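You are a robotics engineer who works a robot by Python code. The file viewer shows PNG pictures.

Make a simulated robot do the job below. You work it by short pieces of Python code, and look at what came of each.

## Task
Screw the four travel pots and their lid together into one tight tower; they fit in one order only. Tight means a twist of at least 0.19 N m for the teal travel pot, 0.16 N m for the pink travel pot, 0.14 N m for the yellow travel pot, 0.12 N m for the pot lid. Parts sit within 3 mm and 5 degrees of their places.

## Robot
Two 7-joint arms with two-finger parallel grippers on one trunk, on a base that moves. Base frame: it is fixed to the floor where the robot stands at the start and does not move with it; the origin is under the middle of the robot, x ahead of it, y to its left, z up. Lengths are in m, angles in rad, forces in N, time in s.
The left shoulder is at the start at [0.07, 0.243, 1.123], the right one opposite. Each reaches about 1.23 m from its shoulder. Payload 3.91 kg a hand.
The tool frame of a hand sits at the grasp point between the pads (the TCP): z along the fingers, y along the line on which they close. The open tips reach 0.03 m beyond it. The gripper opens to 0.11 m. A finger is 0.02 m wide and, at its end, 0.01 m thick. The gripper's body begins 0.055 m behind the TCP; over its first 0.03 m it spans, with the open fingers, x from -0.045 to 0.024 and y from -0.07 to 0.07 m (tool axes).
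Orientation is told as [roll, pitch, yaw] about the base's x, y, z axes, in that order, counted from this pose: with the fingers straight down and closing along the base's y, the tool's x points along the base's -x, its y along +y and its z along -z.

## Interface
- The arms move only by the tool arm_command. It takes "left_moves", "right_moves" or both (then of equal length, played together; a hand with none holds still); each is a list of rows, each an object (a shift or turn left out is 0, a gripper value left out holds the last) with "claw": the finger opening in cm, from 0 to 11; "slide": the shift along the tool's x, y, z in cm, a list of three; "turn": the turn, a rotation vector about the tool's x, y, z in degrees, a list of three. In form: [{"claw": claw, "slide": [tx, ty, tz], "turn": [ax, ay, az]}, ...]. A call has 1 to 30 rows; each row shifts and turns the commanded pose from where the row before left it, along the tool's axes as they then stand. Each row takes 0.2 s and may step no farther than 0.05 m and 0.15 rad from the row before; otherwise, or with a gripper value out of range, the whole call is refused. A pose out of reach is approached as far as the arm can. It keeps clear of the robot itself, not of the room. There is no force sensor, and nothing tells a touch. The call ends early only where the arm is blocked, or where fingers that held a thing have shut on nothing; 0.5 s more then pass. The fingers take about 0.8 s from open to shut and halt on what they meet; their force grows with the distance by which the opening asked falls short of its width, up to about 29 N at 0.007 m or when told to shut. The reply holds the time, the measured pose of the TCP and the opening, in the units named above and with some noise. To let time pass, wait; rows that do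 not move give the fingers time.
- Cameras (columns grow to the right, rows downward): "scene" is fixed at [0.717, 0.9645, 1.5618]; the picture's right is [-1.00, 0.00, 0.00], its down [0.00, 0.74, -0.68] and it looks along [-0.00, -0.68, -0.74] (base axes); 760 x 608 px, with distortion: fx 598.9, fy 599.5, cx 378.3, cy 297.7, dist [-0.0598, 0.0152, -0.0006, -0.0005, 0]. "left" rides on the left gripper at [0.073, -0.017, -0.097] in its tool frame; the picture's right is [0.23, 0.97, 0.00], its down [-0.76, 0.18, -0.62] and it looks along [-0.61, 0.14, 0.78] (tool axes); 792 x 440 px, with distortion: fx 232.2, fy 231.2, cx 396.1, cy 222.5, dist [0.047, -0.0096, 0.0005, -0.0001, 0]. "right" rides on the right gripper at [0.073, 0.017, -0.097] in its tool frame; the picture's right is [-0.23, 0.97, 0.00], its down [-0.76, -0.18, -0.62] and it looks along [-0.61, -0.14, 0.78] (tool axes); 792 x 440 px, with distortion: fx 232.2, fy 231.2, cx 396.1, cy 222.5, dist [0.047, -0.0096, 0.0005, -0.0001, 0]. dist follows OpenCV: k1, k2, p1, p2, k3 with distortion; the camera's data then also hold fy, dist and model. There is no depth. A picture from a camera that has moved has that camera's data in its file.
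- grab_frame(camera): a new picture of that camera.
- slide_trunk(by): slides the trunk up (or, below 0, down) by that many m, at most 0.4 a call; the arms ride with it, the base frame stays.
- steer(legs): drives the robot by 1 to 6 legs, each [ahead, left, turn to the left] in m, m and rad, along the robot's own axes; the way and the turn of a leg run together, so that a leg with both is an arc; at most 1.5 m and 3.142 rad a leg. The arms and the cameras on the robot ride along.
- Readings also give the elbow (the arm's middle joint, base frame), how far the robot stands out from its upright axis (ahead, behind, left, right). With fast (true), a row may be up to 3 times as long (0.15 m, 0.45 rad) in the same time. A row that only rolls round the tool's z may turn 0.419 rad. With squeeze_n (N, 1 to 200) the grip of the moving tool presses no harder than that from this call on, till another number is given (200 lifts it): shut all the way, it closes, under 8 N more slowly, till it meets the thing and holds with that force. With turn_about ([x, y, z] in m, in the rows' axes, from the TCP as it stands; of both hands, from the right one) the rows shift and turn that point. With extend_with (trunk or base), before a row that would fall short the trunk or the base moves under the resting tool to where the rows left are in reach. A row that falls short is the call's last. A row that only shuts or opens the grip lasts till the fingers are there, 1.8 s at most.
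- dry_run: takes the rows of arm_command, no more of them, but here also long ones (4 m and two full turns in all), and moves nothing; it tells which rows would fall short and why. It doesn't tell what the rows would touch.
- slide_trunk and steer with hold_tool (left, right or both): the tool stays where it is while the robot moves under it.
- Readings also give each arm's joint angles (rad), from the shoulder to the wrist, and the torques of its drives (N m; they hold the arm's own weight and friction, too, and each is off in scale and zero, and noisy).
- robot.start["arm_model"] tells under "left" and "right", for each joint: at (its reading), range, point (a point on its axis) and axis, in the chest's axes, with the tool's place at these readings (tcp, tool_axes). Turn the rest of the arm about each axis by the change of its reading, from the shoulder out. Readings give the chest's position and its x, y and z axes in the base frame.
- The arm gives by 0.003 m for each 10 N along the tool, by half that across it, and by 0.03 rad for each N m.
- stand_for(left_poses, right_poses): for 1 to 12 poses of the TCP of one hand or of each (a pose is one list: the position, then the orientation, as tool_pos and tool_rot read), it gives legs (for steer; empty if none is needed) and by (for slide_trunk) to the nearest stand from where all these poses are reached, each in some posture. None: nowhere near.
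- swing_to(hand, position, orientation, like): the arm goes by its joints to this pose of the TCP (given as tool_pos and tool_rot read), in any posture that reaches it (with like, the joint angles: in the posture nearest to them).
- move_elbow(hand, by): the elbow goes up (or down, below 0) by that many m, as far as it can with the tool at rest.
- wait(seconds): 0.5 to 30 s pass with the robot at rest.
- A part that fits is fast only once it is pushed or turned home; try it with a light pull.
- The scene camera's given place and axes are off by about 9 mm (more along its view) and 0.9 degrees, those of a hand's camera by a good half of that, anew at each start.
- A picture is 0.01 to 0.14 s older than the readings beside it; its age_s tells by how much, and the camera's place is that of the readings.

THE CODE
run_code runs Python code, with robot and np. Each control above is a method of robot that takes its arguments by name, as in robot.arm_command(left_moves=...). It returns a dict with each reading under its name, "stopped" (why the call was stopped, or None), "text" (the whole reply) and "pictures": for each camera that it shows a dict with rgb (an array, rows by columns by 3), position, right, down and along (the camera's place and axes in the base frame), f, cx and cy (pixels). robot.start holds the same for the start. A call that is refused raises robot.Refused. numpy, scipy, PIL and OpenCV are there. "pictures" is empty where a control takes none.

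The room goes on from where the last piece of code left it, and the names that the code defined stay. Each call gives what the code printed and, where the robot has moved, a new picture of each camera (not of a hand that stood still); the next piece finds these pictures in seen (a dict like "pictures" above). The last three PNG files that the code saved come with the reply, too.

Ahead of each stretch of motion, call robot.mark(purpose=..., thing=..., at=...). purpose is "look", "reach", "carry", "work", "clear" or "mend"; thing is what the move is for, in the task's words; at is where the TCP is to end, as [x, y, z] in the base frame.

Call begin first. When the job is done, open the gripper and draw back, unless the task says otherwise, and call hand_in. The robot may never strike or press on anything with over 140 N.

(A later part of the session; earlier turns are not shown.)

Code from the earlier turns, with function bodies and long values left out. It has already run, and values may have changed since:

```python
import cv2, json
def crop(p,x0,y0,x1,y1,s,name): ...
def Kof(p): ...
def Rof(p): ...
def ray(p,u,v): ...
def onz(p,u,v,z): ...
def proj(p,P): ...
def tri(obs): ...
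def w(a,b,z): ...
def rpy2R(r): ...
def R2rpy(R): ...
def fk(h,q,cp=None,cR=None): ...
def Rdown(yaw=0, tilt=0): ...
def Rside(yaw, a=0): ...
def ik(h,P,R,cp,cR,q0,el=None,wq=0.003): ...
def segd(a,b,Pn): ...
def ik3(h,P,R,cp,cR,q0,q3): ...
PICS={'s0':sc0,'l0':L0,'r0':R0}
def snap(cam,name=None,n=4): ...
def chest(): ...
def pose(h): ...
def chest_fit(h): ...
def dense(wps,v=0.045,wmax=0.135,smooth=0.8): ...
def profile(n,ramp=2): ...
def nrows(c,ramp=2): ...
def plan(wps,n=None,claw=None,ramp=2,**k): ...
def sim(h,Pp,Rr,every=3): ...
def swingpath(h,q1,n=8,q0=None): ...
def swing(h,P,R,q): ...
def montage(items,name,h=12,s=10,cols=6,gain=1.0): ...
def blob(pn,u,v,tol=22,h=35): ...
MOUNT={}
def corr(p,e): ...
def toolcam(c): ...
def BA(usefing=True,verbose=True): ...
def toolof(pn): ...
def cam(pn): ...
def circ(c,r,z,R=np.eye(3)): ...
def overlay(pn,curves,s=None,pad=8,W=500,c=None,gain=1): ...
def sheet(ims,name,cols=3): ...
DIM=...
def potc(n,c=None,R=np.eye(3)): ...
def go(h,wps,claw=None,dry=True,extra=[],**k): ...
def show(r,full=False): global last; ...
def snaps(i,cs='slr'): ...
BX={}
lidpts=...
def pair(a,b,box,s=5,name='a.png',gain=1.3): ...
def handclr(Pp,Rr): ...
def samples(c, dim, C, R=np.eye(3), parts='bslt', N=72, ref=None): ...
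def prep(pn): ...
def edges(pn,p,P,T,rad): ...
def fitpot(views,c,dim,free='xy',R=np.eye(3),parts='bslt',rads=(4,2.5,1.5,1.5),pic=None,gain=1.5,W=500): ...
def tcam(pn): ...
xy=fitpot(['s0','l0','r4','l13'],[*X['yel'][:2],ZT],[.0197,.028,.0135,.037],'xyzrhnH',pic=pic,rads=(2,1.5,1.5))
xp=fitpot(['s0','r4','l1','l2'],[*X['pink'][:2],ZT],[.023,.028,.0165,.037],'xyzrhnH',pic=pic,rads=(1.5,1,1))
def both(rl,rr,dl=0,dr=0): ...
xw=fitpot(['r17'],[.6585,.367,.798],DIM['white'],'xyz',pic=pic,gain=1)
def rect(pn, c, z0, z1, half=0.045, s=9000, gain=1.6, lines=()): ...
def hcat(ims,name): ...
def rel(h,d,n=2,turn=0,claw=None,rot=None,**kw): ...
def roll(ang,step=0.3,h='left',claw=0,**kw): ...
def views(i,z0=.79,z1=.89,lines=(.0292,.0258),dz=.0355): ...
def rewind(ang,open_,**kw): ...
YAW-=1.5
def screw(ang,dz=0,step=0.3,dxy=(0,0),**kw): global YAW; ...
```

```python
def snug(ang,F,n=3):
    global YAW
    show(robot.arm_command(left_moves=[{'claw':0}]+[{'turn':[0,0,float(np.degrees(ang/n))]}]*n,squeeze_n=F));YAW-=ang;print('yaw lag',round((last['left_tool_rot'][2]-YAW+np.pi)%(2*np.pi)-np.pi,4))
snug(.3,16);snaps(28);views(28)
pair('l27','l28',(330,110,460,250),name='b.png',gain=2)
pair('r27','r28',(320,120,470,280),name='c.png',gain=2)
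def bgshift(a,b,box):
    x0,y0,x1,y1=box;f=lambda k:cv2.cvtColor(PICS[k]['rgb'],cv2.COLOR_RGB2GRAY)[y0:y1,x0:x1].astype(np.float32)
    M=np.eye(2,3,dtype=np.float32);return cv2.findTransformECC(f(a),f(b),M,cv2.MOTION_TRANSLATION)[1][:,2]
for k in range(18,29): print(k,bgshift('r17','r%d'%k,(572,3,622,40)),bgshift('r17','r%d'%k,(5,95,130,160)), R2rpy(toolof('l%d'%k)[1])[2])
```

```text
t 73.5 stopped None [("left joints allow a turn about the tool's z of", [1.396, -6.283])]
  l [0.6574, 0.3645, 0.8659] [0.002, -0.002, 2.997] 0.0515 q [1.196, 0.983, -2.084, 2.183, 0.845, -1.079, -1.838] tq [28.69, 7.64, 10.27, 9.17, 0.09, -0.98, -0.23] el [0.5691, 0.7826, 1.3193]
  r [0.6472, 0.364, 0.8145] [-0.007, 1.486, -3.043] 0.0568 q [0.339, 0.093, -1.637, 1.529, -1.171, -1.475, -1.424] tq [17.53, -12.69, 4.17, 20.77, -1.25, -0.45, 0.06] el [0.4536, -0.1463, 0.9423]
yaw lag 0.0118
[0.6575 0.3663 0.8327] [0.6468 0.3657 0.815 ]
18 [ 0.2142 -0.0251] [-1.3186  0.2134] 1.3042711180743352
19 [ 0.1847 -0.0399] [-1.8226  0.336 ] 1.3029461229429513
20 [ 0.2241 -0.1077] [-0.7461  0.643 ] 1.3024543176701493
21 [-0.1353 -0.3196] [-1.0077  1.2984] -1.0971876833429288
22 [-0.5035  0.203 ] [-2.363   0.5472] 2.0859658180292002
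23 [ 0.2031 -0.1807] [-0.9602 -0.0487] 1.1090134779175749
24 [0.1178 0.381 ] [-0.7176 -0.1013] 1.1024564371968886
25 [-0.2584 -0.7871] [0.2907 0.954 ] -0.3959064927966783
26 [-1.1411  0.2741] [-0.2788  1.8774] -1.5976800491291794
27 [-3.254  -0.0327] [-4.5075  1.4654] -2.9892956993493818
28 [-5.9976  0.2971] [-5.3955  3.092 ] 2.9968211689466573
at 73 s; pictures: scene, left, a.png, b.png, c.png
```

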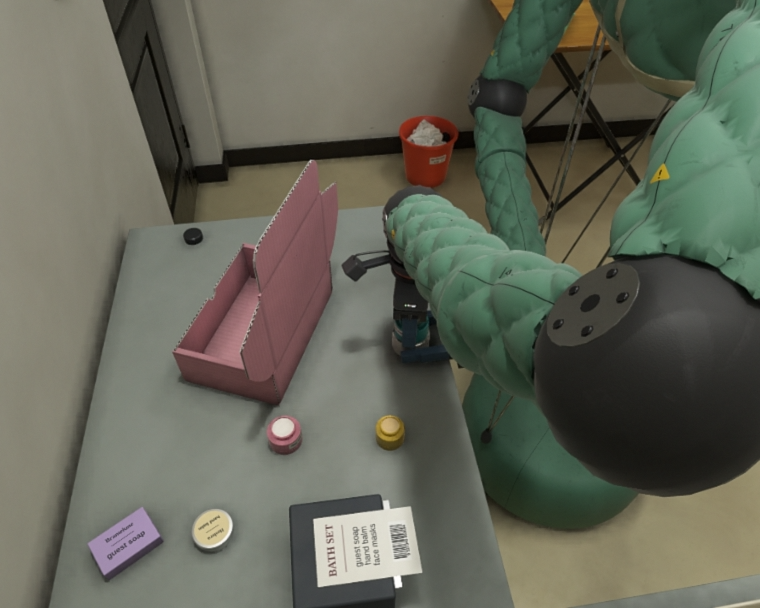

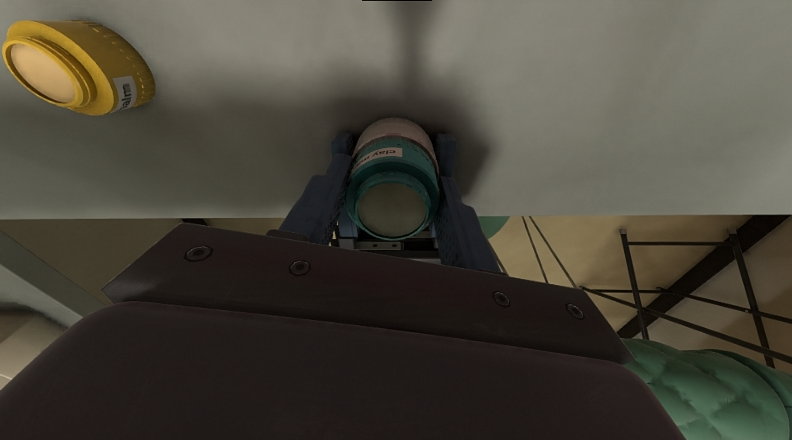

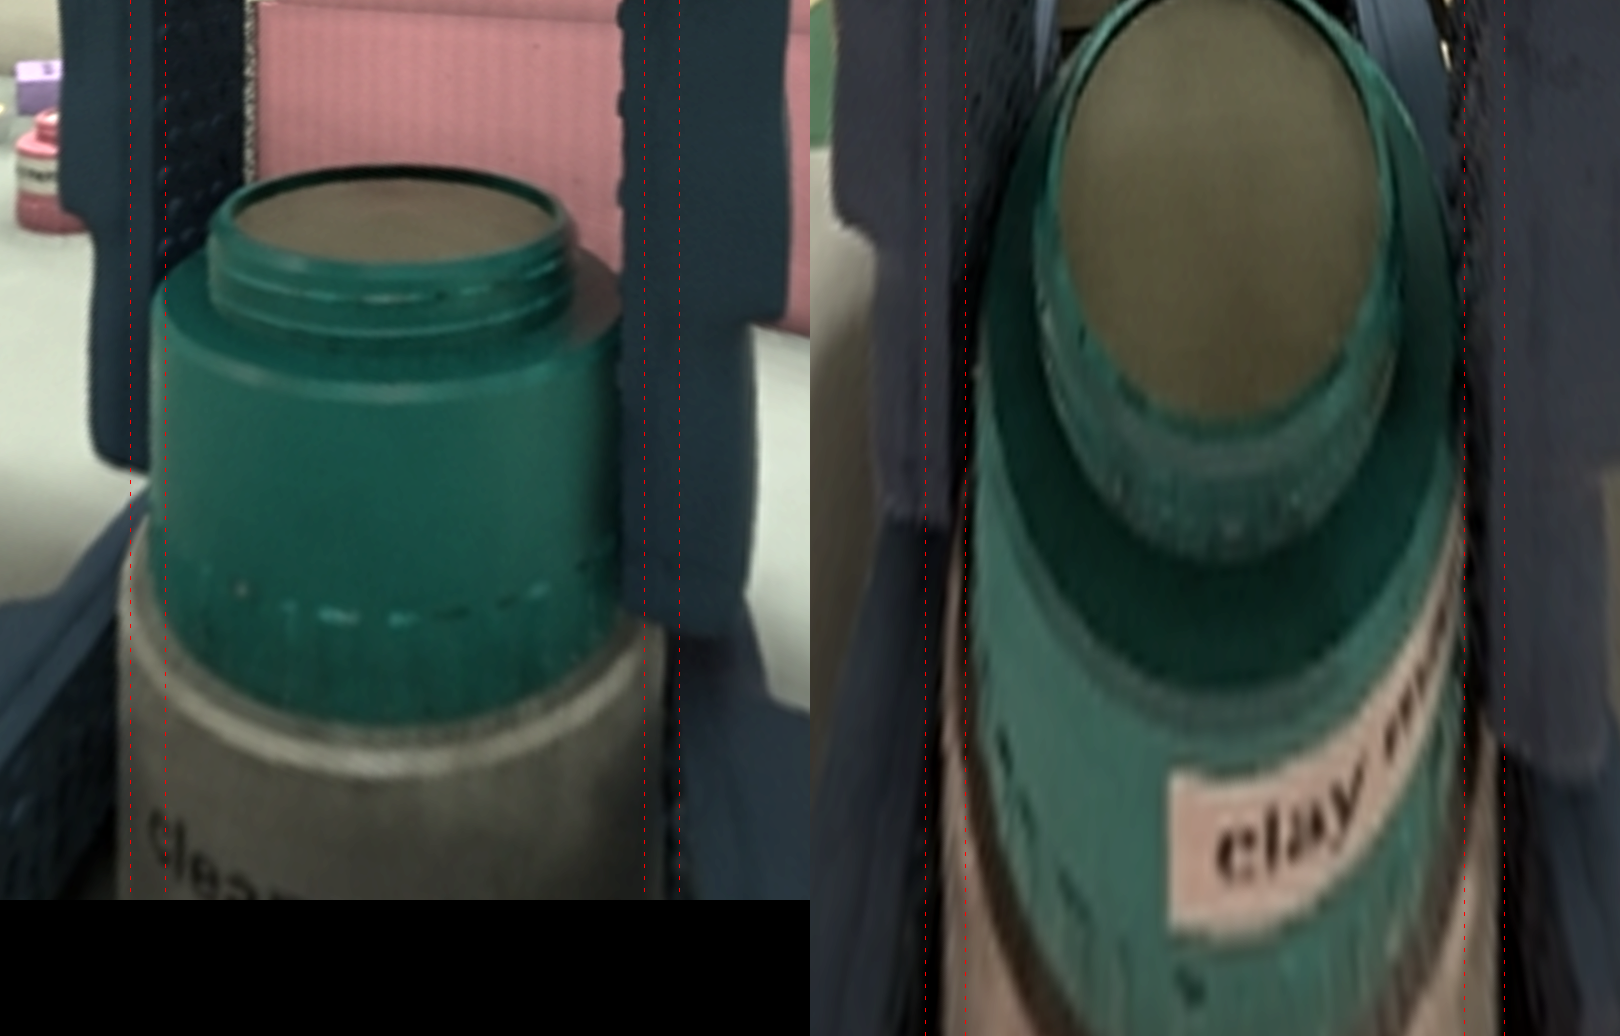

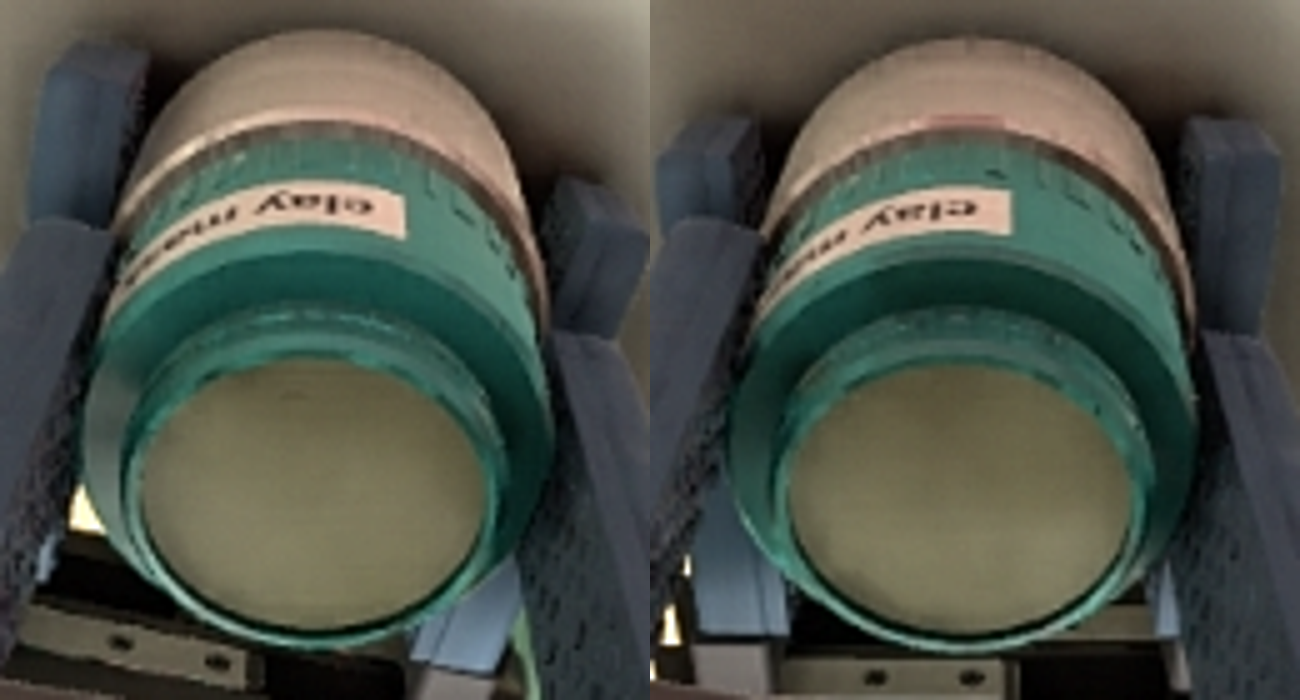

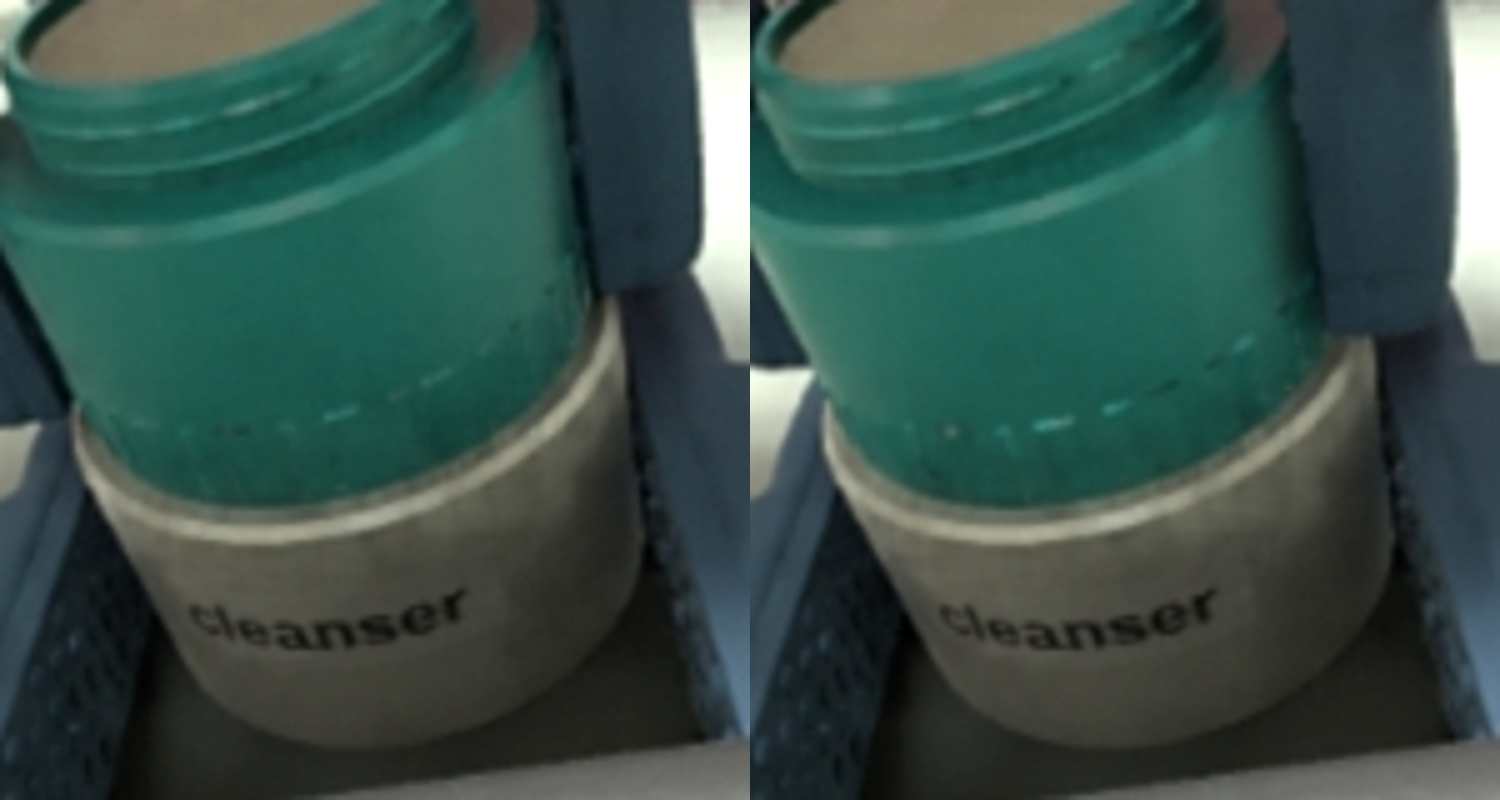

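```python
A=np.array(list(BX.values()));m=A.mean(0);nrm=np.linalg.svd(A-m)[2][2];nrm*=-np.sign(nrm[0]);print(nrm,(A-m)@nrm)
def onplane(pn,u,v):
    o,d=ray(cam(pn),u,v);return o+d*((m-o)@nrm)/(d@nrm)
fl=np.array([onplane('l1',*uv) for uv in((366,197),(374,205),(380.5,217),(379.5,228),(357,226))]);print(fl)
fl2=np.array([onplane('r4',*uv) for uv in((335,96),(312,70),(299,48),(290,19))]);print(fl2)
fp=np.array([a+(b-a)*t for a,b in zip(fl[:-1],fl[1:]) for t in np.linspace(0,1,10)]);hz=np.array([.069,.219,0])/.2296
fp=np.vstack([fp-hz*s for s in np.linspace(0,.15,20)]);lidpts=np.vstack([lidpts,fp,[BX['hingenear']-hz*s-[0,0,z] for s in np.linspace(0,.2,20) for z in np.linspace(0,.08,8)]])
def boxd(Q,lo,hi): return np.linalg.norm(np.maximum(np.maximum(np.array(lo)-Q,Q-np.array(hi)),0),axis=1).min()
def clr(P,R,w=.065):
    Q=(lidpts-P)@R;rho=np.hypot(Q[:,0],Q[:,1])
    return np.array([boxd(Q,[-.012,-w/2-.018,-.06],[.012,w/2+.018,.03]),boxd(Q,[-.024,-.058,-.125],[.024,.058,-.055]),boxd(Q,[-.045,-.03,-.13],[0,.03,-.075]),np.hypot(np.maximum(rho-.038,0),np.maximum(np.maximum(-.165-Q[:,2],Q[:,2]+.125),0)).min(),np.linalg.norm(Q-[0,0,-.19],axis=1).min()-.048,boxd(Q,[.03,-.048,-.14],[.108,.008,-.083])])
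def pinkpose(c,yaw,tilt):
    R=Rdown(yaw,tilt);return np.array([c[0],c[1],.816])-.02*R[:,2],R
for yaw in(-.3,-.5,-.7):
    for tilt in(0,.15,.22,.28,.33):print(yaw,tilt,clr(*pinkpose(xp,yaw,tilt)))
for k in('l15','l16','r16','r21'):fitpot([k],xp[:3],DIM['pink'],'xy')
for k in('l15','l16','l25'):fitpot([k],xy[:3],DIM['yel'],'xy')
```

```text
[-0.9544  0.2985  0.0097] [ 0.0001 -0.      0.0003 -0.0008 -0.0003  0.0007]
[[0.8529 0.4713 0.8752]
 [0.8624 0.5009 0.8972]
 [0.8709 0.5266 0.9418]
 [0.8716 0.5272 0.9935]
 [0.8521 0.4639 1.025 ]]
[[0.854  0.4748 0.8786]
 [0.8679 0.5176 0.9224]
 [0.8728 0.5321 0.9563]
 [0.8708 0.5248 0.993 ]]
-0.3 0 [ 0.0167  0.0047  0.      0.     -0.0071  0.059 ]
-0.3 0.15 [0.0164 0.0162 0.     0.0138 0.0185 0.074 ]
-0.3 0.22 [0.0159 0.0217 0.0061 0.0243 0.0313 0.0807]
-0.3 0.28 [0.0156 0.0264 0.0123 0.0333 0.0424 0.0862]
-0.3 0.33 [0.0154 0.0303 0.0174 0.0407 0.0516 0.0906]
-0.5 0 [ 0.0181  0.0043  0.      0.     -0.0071  0.0583]
-0.5 0.15 [0.0261 0.0173 0.0002 0.0133 0.0191 0.0738]
-0.5 0.22 [0.0255 0.023  0.0061 0.0237 0.0317 0.0806]
-0.5 0.28 [0.0252 0.0276 0.0123 0.0326 0.0425 0.086 ]
-0.5 0.33 [0.0249 0.0314 0.0175 0.04   0.0514 0.0904]
-0.7 0 [ 0.0159  0.0021  0.      0.     -0.0071  0.0564]
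-0.7 0.15 [0.027  0.0149 0.     0.0123 0.0186 0.0717]
-0.7 0.22 [0.0326 0.0206 0.004  0.0224 0.0305 0.0785]
-0.7 0.28 [0.0341 0.0253 0.01   0.0312 0.0409 0.0839]
-0.7 0.33 [0.0338 0.029  0.0152 0.0385 0.0498 0.0883]
['l15'] c [0.8409 0.5356 0.7992] dim [0.023  0.0267 0.0149 0.0341] tilt [0. 0.] med 0.04 72
['l16'] c [0.8373 0.5364 0.7992] dim [0.023  0.0267 0.0149 0.0341] tilt [0. 0.] med 0.03 15
['r16'] c [0.8396 0.5309 0.7992] dim [0.023  0.0267 0.0149 0.0341] tilt [0. 0.] med 0.29 177
['r21'] c [0.8362 0.53   0.7992] dim [0.023  0.0267 0.0149 0.0341] tilt [0. 0.] med 0.28 175
['l15'] c [0.6953 0.535  0.7989] dim [0.0198 0.0266 0.0126 0.0346] tilt [0. 0.] med 0.25 151
['l16'] c [0.6944 0.5346 0.7989] dim [0.0198 0.0266 0.0126 0.0346] tilt [0. 0.] med 0.51 104
['l25'] c [0.6954 0.534  0.7989] dim [0.0198 0.0266 0.0126 0.0346] tilt [0. 0.] med 0.45 156
at 73 s; pictures: none, as the robot has not moved
```

```python
Pk,Rk=pinkpose([.8415,.5325],-.55,.32);P,R=pose('left')
wps=[(P+[0,0,.06],Rdown(-2.75)),([.675,.43,.94],Rdown(-1.7,.05)),([.78,.545,.91],Rk),(Pk-.042*Rk[:,2],Rk)]
rows,Pp,Rr=plan([(P,R)]+wps,wmax=.147);print(len(rows));sim('left',Pp,Rr,4);hc=[round(clr(a,b).min(),3) for a,b in zip(Pp,Rr)];print(hc);print(Pp[:8])
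t=robot.dry_run(left_moves=rows)['text'];print(t)
if 'every' in t and min(hc)>.012:
    robot.mark(purpose='clear',thing='teal travel pot',at=[float(x) for x in P])
    show(robot.arm_command(left_moves=[{'claw':6.6}]))
    robot.mark(purpose='reach',thing='pink travel pot',at=[float(x) for x in Pk])
    show(robot.arm_command(left_moves=rows));snaps(29)
    pic=[];x=fitpot(['l29'],xp[:3],DIM['pink'],'xy',pic=pic);fitpot(['l29'],xp[:3],DIM['pink'],'xyz',pic=pic);sheet(pic,'a.png');print(toolof('l29')[0])
    crop(PICS['r29'],120,0,480,280,4,'b.png')
```

```text
23
0 [0.657 0.365 0.866] [ 1.2   0.98 -2.08  2.18  0.86 -1.07 -1.85] 0.0 el [0.57 0.79 1.31] clr 0.154
4 [0.658 0.365 0.912] [ 1.19  1.04 -1.99  2.25  0.9  -1.16 -1.46] 0.0 el [0.55 0.8  1.32] clr 0.155
8 [0.665 0.392 0.932] [ 1.16  1.12 -1.9   2.26  0.96 -1.16 -1.01] 0.0 el [0.52 0.83 1.33] clr 0.156
12 [0.676 0.428 0.938] [ 1.12  1.2  -1.83  2.24  1.01 -1.12 -0.57] 0.0 el [0.48 0.84 1.34] clr 0.155
16 [0.721 0.481 0.927] [ 1.07  1.28 -1.76  2.14  1.03 -0.94 -0.19] 0.0 el [0.44 0.86 1.35] clr 0.124
20 [0.774 0.534 0.91 ] [ 1.01  1.31 -1.7   2.03  1.   -0.77  0.26] 0.0 el [0.42 0.87 1.35] clr 0.087
23 [0.825 0.543 0.875] [ 0.99  1.23 -1.68  1.89  1.01 -0.72  0.32] 0.0 el [0.46 0.85 1.33] clr 0.056
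[np.float64(0.048), np.float64(0.048), np.float64(0.05), np.float64(0.054), np.float64(0.061), np.float64(0.069), np.float64(0.08), np.float64(0.092), np.float64(0.094), np.float64(0.095), np.float64(0.097), np.float64(0.1), np.float64(0.097), np.float64(0.092), np.float64(0.086), np.float64(0.081), np.float64(0.077), np.float64(0.073), np.float64(0.068), np.float64(0.066), np.float64(0.064), np.float64(0.052), np.float64(0.037), np.float64(0.029)]
[[0.6574 0.3645 0.8659]
 [0.6574 0.3645 0.8711]
 [0.6574 0.3645 0.8816]
 [0.6574 0.3645 0.8973]
 [0.6576 0.3651 0.9121]
 [0.6584 0.3683 0.9228]
 [0.6603 0.3751 0.9277]
 [0.6625 0.3836 0.93  ]]
every row is in reach
t 74.6 stopped None [("left joints allow a turn about the tool's z of", [1.396, -6.283])]
  l [0.658, 0.366, 0.8657] [0.004, -0.002, 2.987] 0.0665 q [1.196, 0.984, -2.086, 2.182, 0.845, -1.075, -1.848] tq [28.52, 6.1, 11.41, 9.46, 0.1, -0.51, -0.05] el [0.5691, 0.7826, 1.3193]
  r [0.6474, 0.3636, 0.8143] [0.0, 1.487, -3.029] 0.0568 q [0.34, 0.096, -1.641, 1.532, -1.169, -1.468, -1.424] tq [18.07, -14.36, 3.36, 21.91, -1.36, -0.12, -0.02] el [0.4558, -0.1476, 0.9439]
t 79.7 stopped None [("left joints allow a turn about the tool's z of", [3.665, -2.793])]
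  l [0.8263, 0.5428, 0.8745] [0.001, -0.322, -0.563] 0.0665 q [0.984, 1.225, -1.674, 1.892, 1.002, -0.723, 0.316] tq [25.47, 19.16, 14.19, 5.24, 0.15, -0.08, -0.05] el [0.4526, 0.8476, 1.334]
  r [0.6473, 0.3638, 0.8143] [-0.002, 1.487, -3.029] 0.0568 q [0.34, 0.098, -1.641, 1.534, -1.169, -1.468, -1.424] tq [16.82, -13.49, 4.27, 20.98, -1.18, -0.13, -0.01] el [0.4543, -0.1513, 0.9446]
['l29'] c [0.8436 0.5322 0.7992] dim [0.023  0.0267 0.0149 0.0341] tilt [0. 0.] med 0.39 158
['l29'] c [0.8425 0.5327 0.8005] dim [0.023  0.0267 0.0149 0.0341] tilt [0. 0.] med 0.23 151
[0.8264 0.5432 0.8763]
at 80 s; pictures: scene, left, a.png, b.png
```

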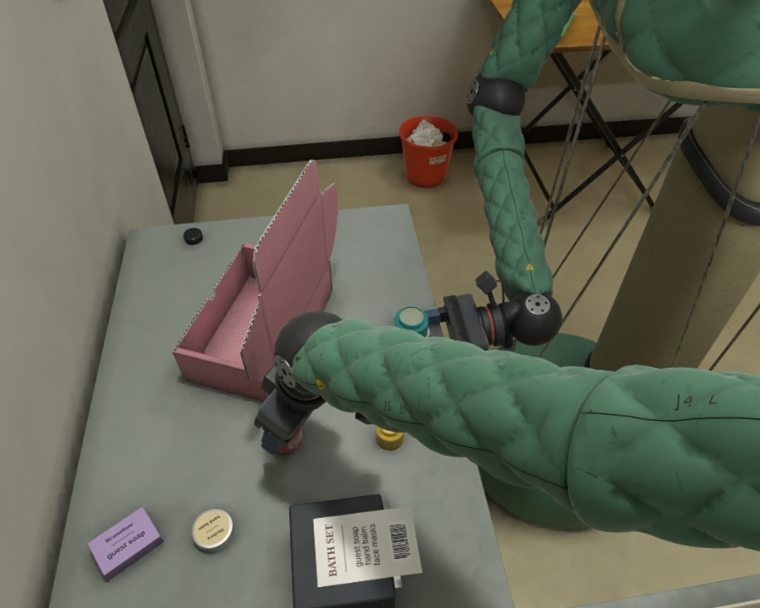

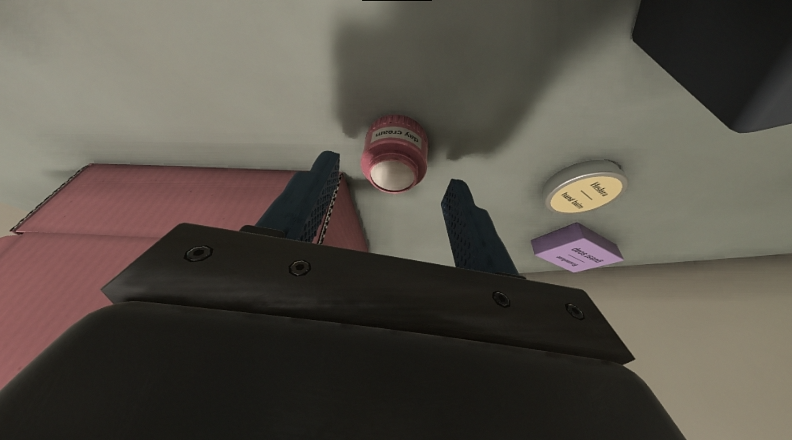

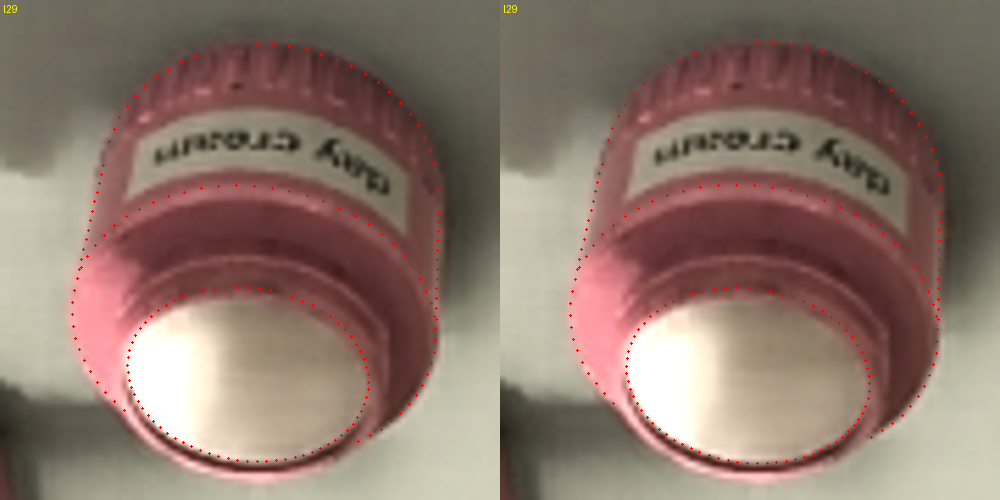

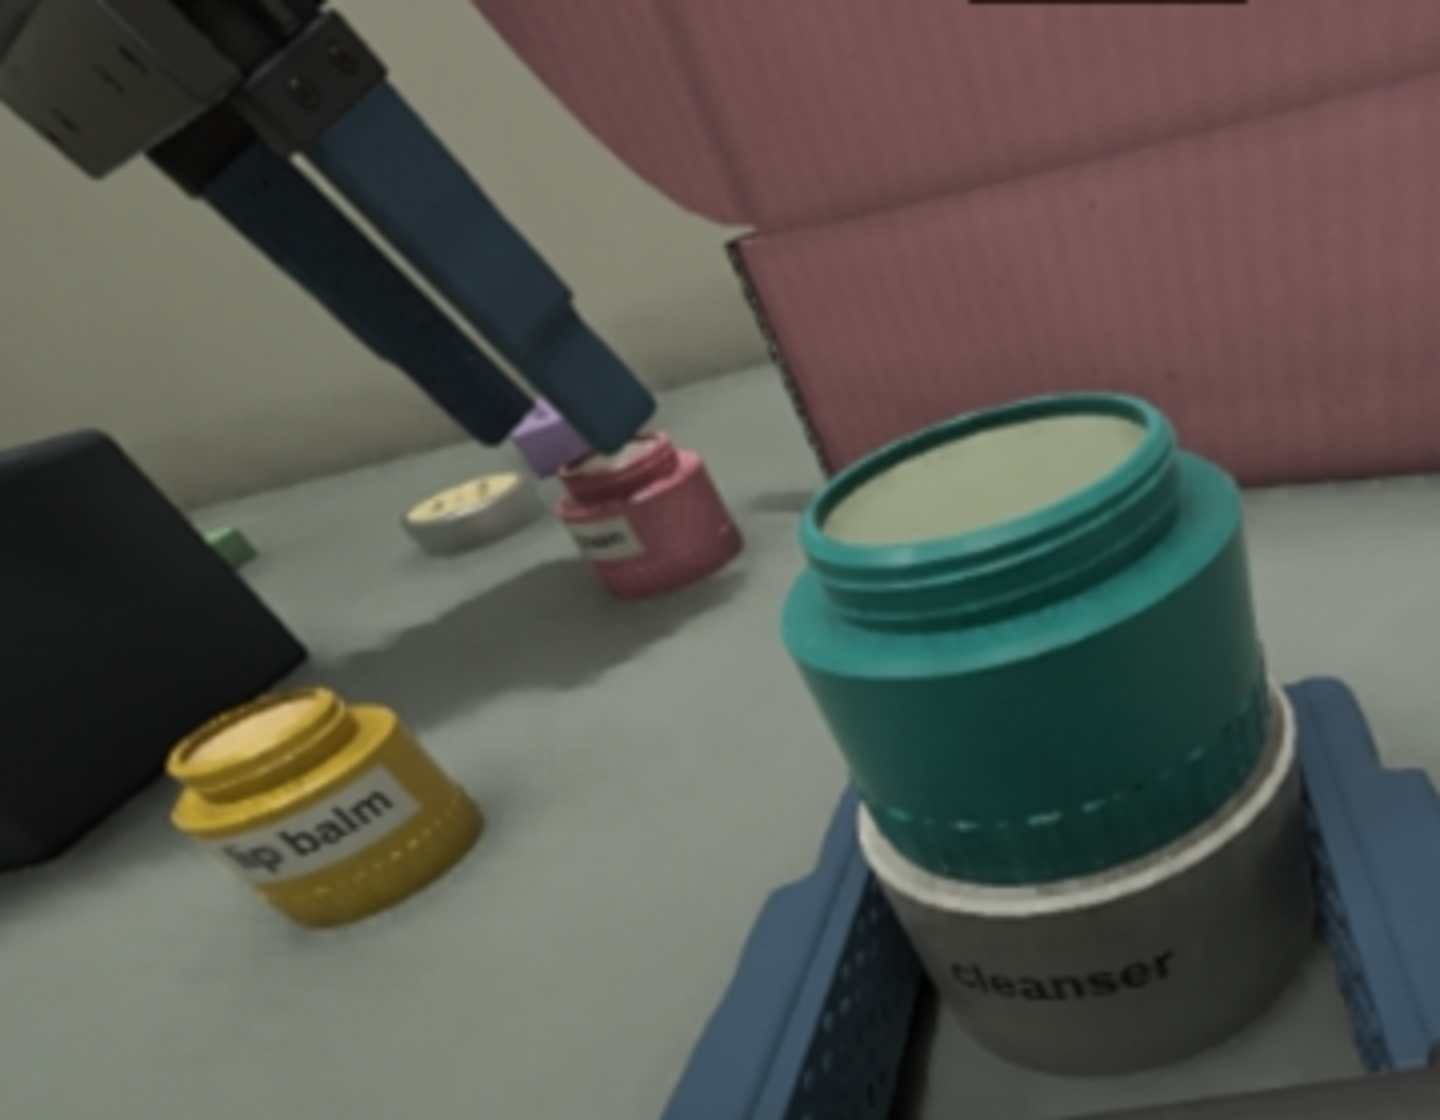

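```python
Pk,Rk=pinkpose([.8427,.5326],-.563,.322)
rel('left',Pk+[0,0,.0015]-toolof('l29')[0],n=4,claw=6.0);snaps(30)
pic=[];x=fitpot(['l30'],xp[:3],DIM['pink'],'xy',pic=pic);x=fitpot(['l30'],x[:3],DIM['pink'],'xyz',pic=pic);sheet(pic,'a.png');Pt,Rt=toolof('l30');print(Pt,Rt.T@(x[:3]+[0,0,.017]-Pt))
crop(PICS['r30'],200,0,380,170,6,'b.png')
```

```text
t 80.8 stopped None [("left joints allow a turn about the tool's z of", [3.84, -2.793])]
  l [0.837, 0.5347, 0.8327] [0.0, -0.322, -0.563] 0.0614 q [0.942, 1.164, -1.672, 1.815, 0.977, -0.686, 0.325] tq [27.58, 18.97, 13.88, 5.93, -0.09, -0.32, -0.03] el [0.4708, 0.8315, 1.3062]
  r [0.6473, 0.3637, 0.8143] [-0.001, 1.486, -3.031] 0.0568 q [0.34, 0.098, -1.641, 1.534, -1.169, -1.468, -1.424] tq [18.39, -14.13, 4.0, 22.09, -1.37, -0.14, 0.03] el [0.4543, -0.1513, 0.9446]
['l30'] c [0.8421 0.5337 0.7992] dim [0.023  0.0267 0.0149 0.0341] tilt [0. 0.] med 0.25 151
['l30'] c [0.8423 0.5336 0.7989] dim [0.023  0.0267 0.0149 0.0341] tilt [0. 0.] med 0.24 151
[0.8364 0.5355 0.8347] [0.0002 0.0015 0.0197]
at 81 s; pictures: scene, left, a.png, b.png
```

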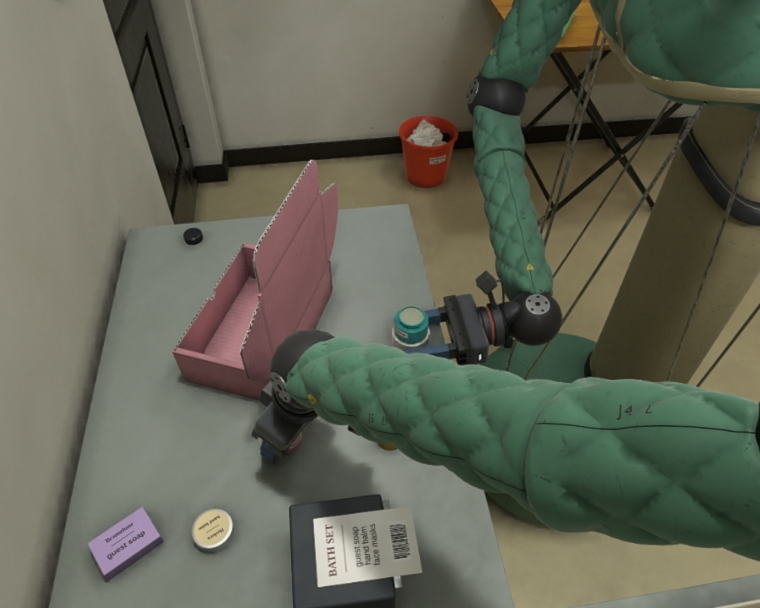

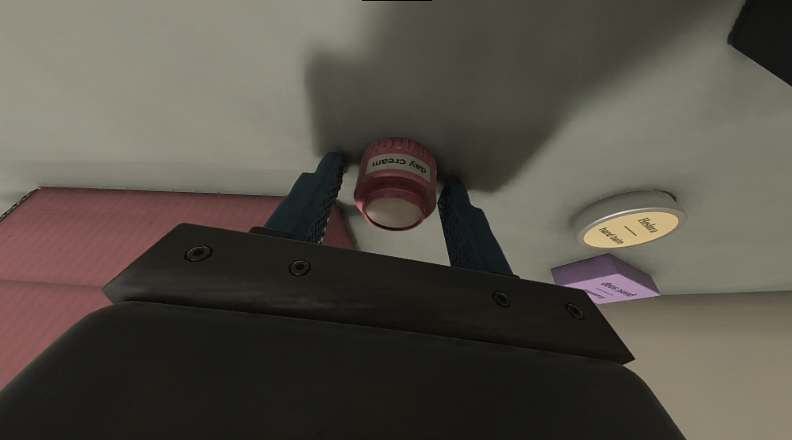

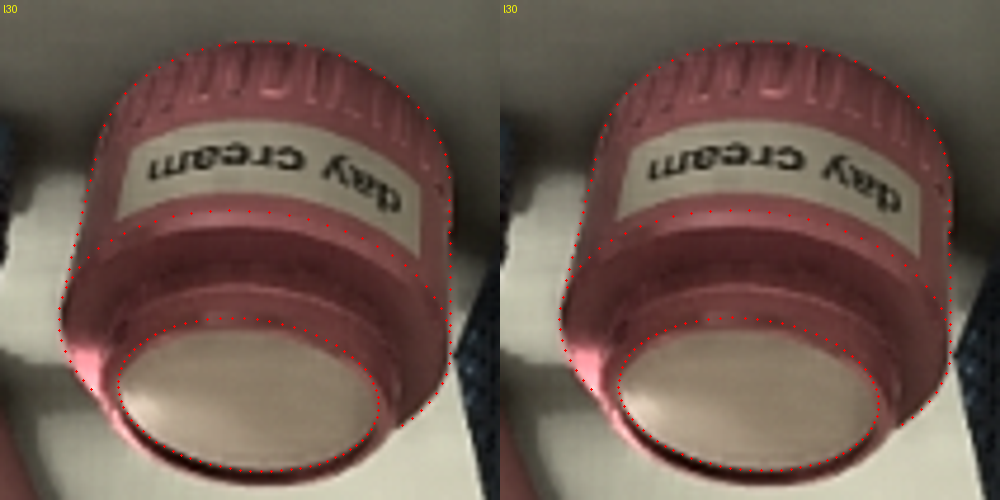

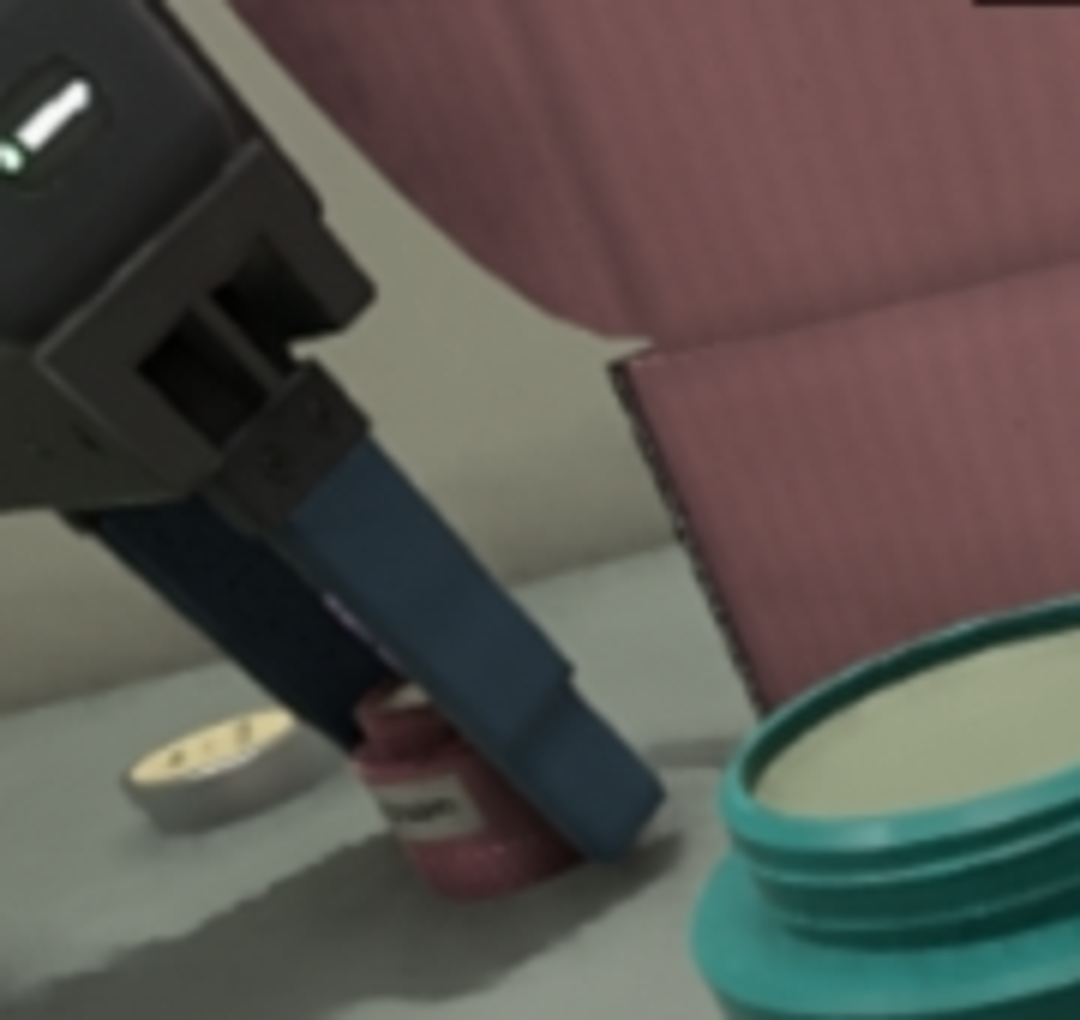

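```python
show(robot.arm_command(left_moves=[{'claw':0}],squeeze_n=200));snaps(31,'l')
x=fitpot(['l31'],[.8415,.5325,.799],DIM['pink'],'xyz');fitpot(['l31'],x[:3],DIM['pink'],'xyzab');fitpot(['l30'],x[:3],DIM['pink'],'xyzab');Pt,Rt=toolof('l31');pb=Rt.T@(x[:3]-Pt);print(pb);pb[1]=0
P,R=pose('left');TWL=np.array([.6565,.3652]);R1=Rdown(1.25,.322);H=np.array([*(TWL-(R1@pb)[:2]),.909])
wps=[(P+[-.02,.008,.035],R),([.76,.53,.915],Rdown(-.35,.322)),([.675,.40,.925],Rdown(.6,.322)),(H+[0,0,.012],R1),(H,R1)]
rows,Pp,Rr=plan([(P,R)]+wps,claw=0,v=.04,smooth=.6);print(len(rows));sim('left',Pp,Rr,4);hc=np.array([clr(a,b,.045).min() for a,b in zip(Pp,Rr)]);print(hc)
def campts(c,P,R):
    m=MOUNT[c];g=np.array([[a,b,d] for a in np.linspace(-.023,.023,9) for b in np.linspace(-.021,.021,9) for d in np.linspace(-.025,0,6)]);return P+(m[0]+g@m[1].T)@R.T
def camclr(P,R):
    A=campts('l',P,R);B=campts('r',*pose('right'));return min(np.linalg.norm(A[:,None]-B[None],axis=2).min(),boxd((B-P)@R,[-.024,-.058,-.125],[.024,.058,-.055]))
print(np.array([camclr(a,b) for a,b in zip(Pp,Rr)]))
for yw in np.arange(1.25,-3.1,-.3):
    R_=Rdown(yw,.322);P_=np.array([*(TWL-(R_@pb)[:2]),.896]);print(round(yw,2),round(camclr(P_,R_),3),round(clr(P_,R_,.045).min(),3),end=' | ')
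t=robot.dry_run(left_moves=rows)['text'];print(t)
if 'every' in t and hc.min()>.01:
    robot.mark(purpose='carry',thing='pink travel pot',at=[float(H[0]),float(H[1]),.897])
    show(robot.arm_command(left_moves=rows));snaps(32)
    Pt,Rt=toolof('l32');ct=Pt+Rt@pb;print(ct)
    xr=fitpot(['r32'],xw[:3],DIM['white'],'xyz',parts='bsl')
    hcat([rect('r32',xr,.80,.915,lines=(.0292,.0258,.0228)),rect('l32',ct,.80,.93,lines=(.0292,.0258,.0228))],'a.png')
```

```text
t 81.9 stopped None [("left joints allow a turn about the tool's z of", [3.84, -2.793])]
  l [0.8374, 0.5347, 0.8332] [-0.005, -0.325, -0.562] 0.0448 q [0.944, 1.164, -1.672, 1.813, 0.986, -0.684, 0.319] tq [26.01, 17.76, 12.97, 5.87, 0.1, -0.42, -0.05] el [0.4708, 0.8315, 1.3062]
  r [0.6472, 0.3637, 0.8143] [-0.006, 1.484, -3.034] 0.0568 q [0.34, 0.098, -1.641, 1.534, -1.169, -1.468, -1.424] tq [17.82, -13.73, 4.02, 22.02, -1.5, -0.19, 0.06] el [0.4543, -0.1513, 0.9446]
['l31'] c [0.843  0.5322 0.7998] dim [0.023  0.0267 0.0149 0.0341] tilt [0. 0.] med 0.21 151
['l31'] c [0.8423 0.5326 0.7997] dim [0.023  0.0267 0.0149 0.0341] tilt [0.0272 0.0548] med 0.25 165
['l30'] c [0.8415 0.5339 0.7989] dim [0.023  0.0267 0.0149 0.0341] tilt [0.0268 0.0537] med 0.25 170
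[0.006  0.0001 0.0355]
18
0 [0.837 0.535 0.833] [ 0.95  1.16 -1.67  1.81  1.   -0.68  0.31] 0.0 el [0.48 0.84 1.3 ] clr 0.055
4 [0.766 0.528 0.908] [ 0.93  1.31 -1.63  2.07  0.83 -0.82  0.68] 0.0 el [0.42 0.87 1.34] clr 0.091
8 [0.716 0.462 0.92 ] [ 0.83  1.23 -1.57  2.24  0.57 -1.13  1.41] 0.0 el [0.43 0.85 1.3 ] clr 0.12
12 [0.674 0.397 0.924] [ 0.74  1.09 -1.51  2.31  0.52 -1.48  2.  ] 0.0 el [0.47 0.82 1.24] clr 0.143
16 [0.658 0.366 0.92 ] [ 0.67  0.97 -1.43  2.29  0.6  -1.7   2.48] 0.0 el [0.49 0.78 1.19] clr 0.154
18 [0.655 0.36  0.909] [ 0.65  0.95 -1.41  2.27  0.61 -1.72  2.57] 0.0 el [0.49 0.77 1.17] clr 0.156
[0.0145 0.0208 0.0341 0.0571 0.0795 0.0874 0.0887 0.09   0.0919 0.0944 0.0975 0.0996 0.0992 0.0977 0.0968 0.0969 0.0976 0.0981 0.0984]
[0.2456 0.2428 0.2352 0.2153 0.1909 0.1621 0.1322 0.1053 0.0833 0.0699 0.0584 0.0494 0.0527 0.0576 0.0623 0.0528 0.0469 0.0423 0.0392]
1.25 0.03 0.098 | 0.95 0.027 0.101 | 0.65 0.028 0.109 | 0.35 0.024 0.119 | 0.05 0.022 0.127 | -0.25 0.024 0.138 | -0.55 0.03 0.131 | -0.85 0.026 0.121 | -1.15 0.037 0.113 | -1.45 0.046 0.104 | -1.75 0.052 0.099 | -2.05 0.063 0.088 | -2.35 0.077 0.074 | -2.65 0.088 0.044 | -2.95 0.094 0.019 | every row is in reach
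t 85.9 stopped None [("left joints allow a turn about the tool's z of", [6.109, -1.745])]
  l [0.6546, 0.3595, 0.9086] [0.0, -0.326, 1.253] 0.0448 q [0.644, 0.946, -1.419, 2.262, 0.59, -1.726, 2.576] tq [23.08, 15.8, 10.85, 11.97, -0.13, -0.93, -0.1] el [0.4856, 0.7683, 1.1812]
  r [0.6473, 0.3637, 0.8143] [-0.004, 1.484, -3.032] 0.0568 q [0.34, 0.094, -1.641, 1.531, -1.169, -1.468, -1.424] tq [18.06, -13.53, 3.98, 21.67, -1.36, -0.19, 0.23] el [0.4551, -0.1506, 0.944]
[0.6572 0.3659 0.8744]
['r32'] c [0.6585 0.3667 0.7979] dim [0.0292 0.0315 0.0234 0.0397] tilt [0. 0.] med 0.23 68
at 86 s; pictures: scene, left, a.png
```

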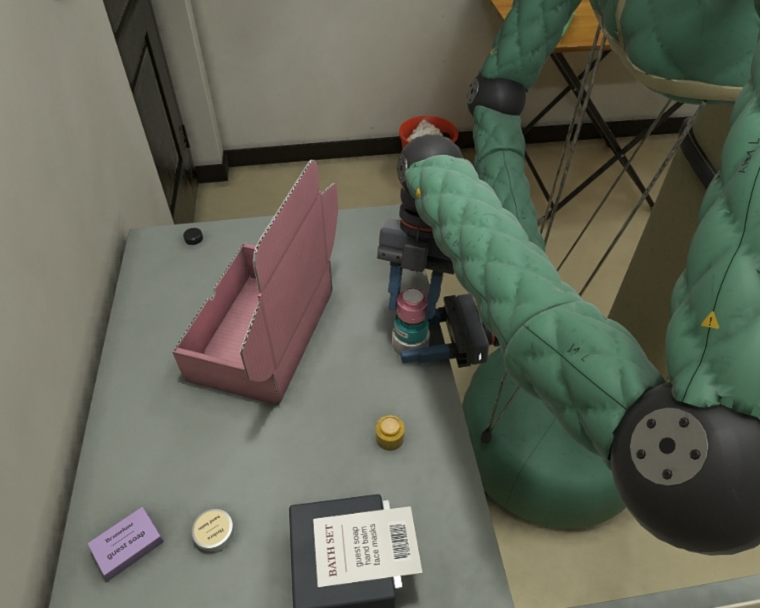

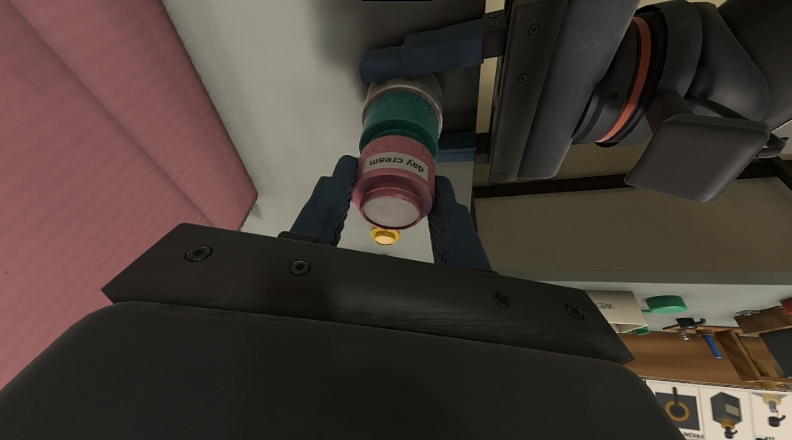

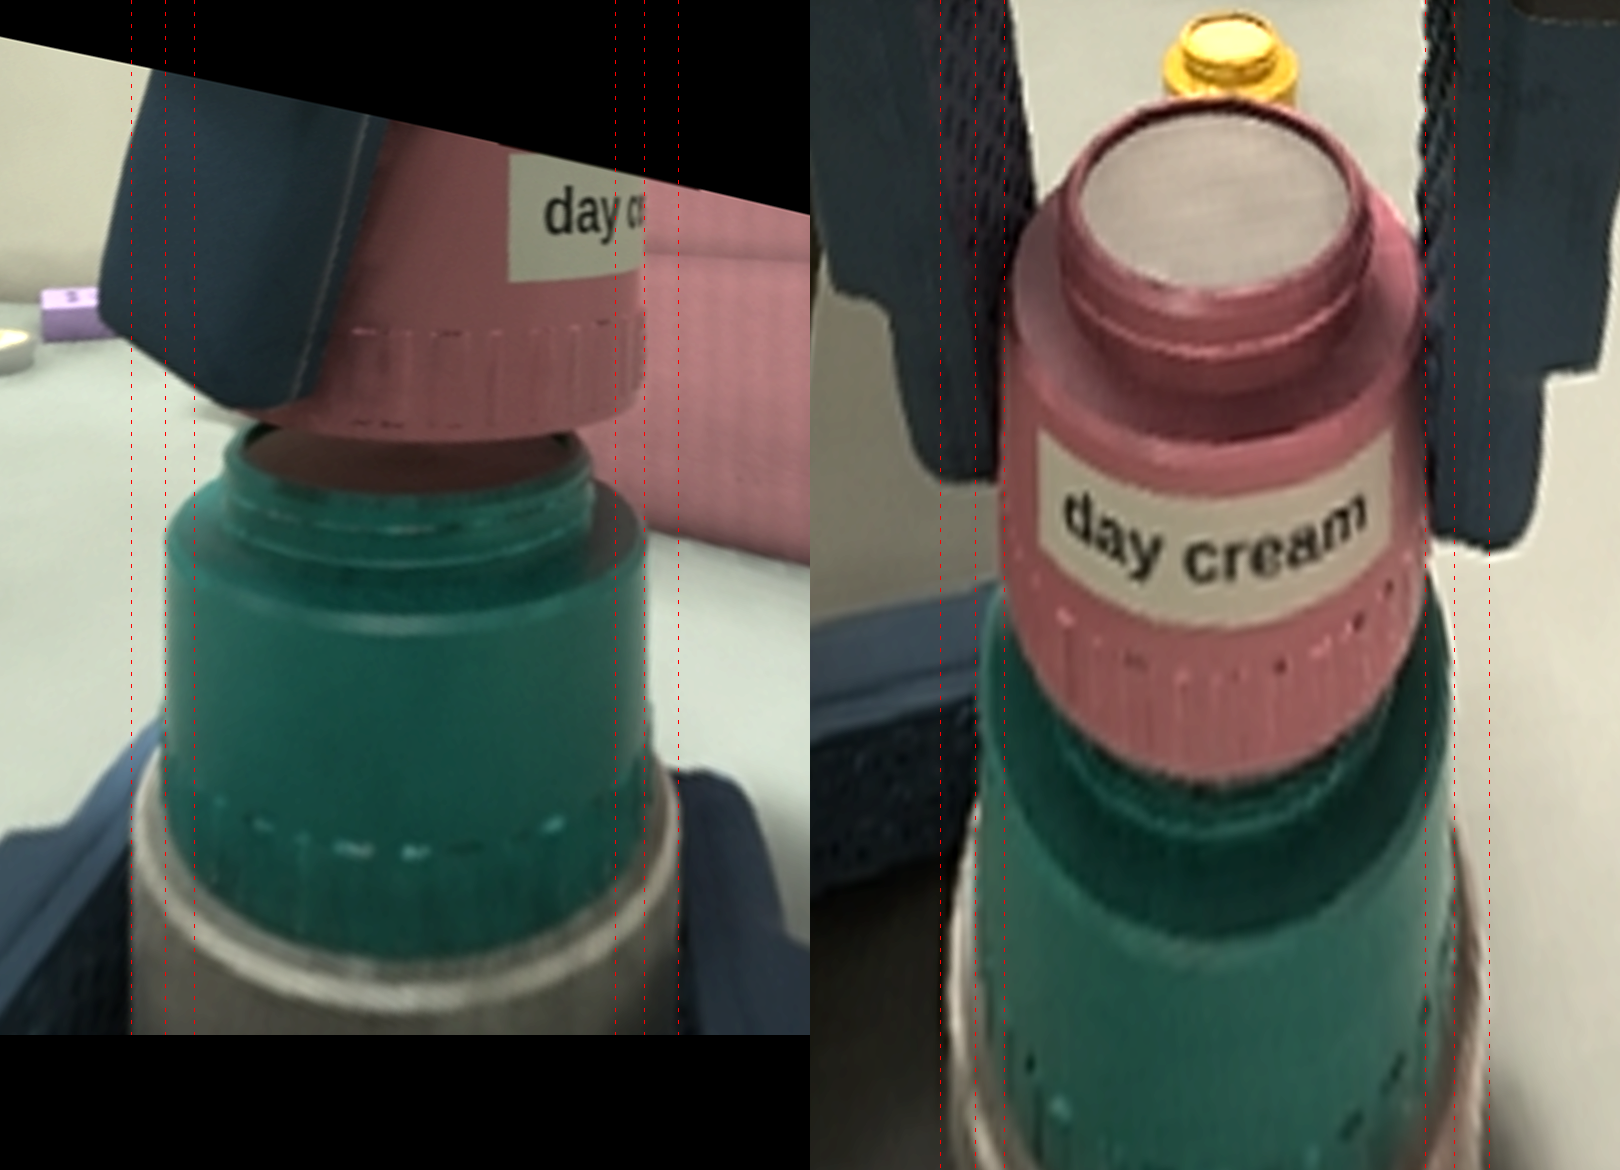

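```python
rel('left',[0,.003,-.004],n=2);snaps(33)
def views2(i,z0=.80,z1=.915,lines=(.0292,.0258,.0228)):
    global xr
    Pt,Rt=toolof('l%d'%i);ct=Pt+Rt@pb;print(ct)
    P_,R_=toolof('r%d'%i);xr=P_+R_@WINH
    hcat([rect('r%d'%i,xr,z0,z1,lines=lines),rect('l%d'%i,ct,ct[2]-.075,ct[2]+.055,lines=lines)],'a.png')
    try:print('bg',bgshift('r32','r%d'%i,(572,3,622,40)),bgshift('r32','r%d'%i,(5,95,130,160)))
    except Exception as e:print('bg fail')
P_,R_=toolof('r32');WINH=R_.T@(xr[:3]-P_)
views2(33)
```

```text
t 86.6 stopped None [("left joints allow a turn about the tool's z of", [6.109, -1.745])]
  l [0.6544, 0.3612, 0.9044] [0.0, -0.326, 1.251] 0.0448 q [0.639, 0.949, -1.421, 2.257, 0.585, -1.716, 2.571] tq [23.1, 16.42, 10.1, 11.62, -0.24, -0.68, 0.01] el [0.4819, 0.7693, 1.1824]
  r [0.6473, 0.3637, 0.8143] [-0.002, 1.484, -3.03] 0.0568 q [0.34, 0.094, -1.641, 1.531, -1.169, -1.468, -1.424] tq [18.47, -12.76, 4.7, 22.02, -1.52, -0.31, 0.03] el [0.4551, -0.1506, 0.944]
[0.6544 0.3673 0.871 ]
bg [-0.003  -0.0525] [ 0.1704 -0.0739]
at 87 s; pictures: scene, left, a.png
```

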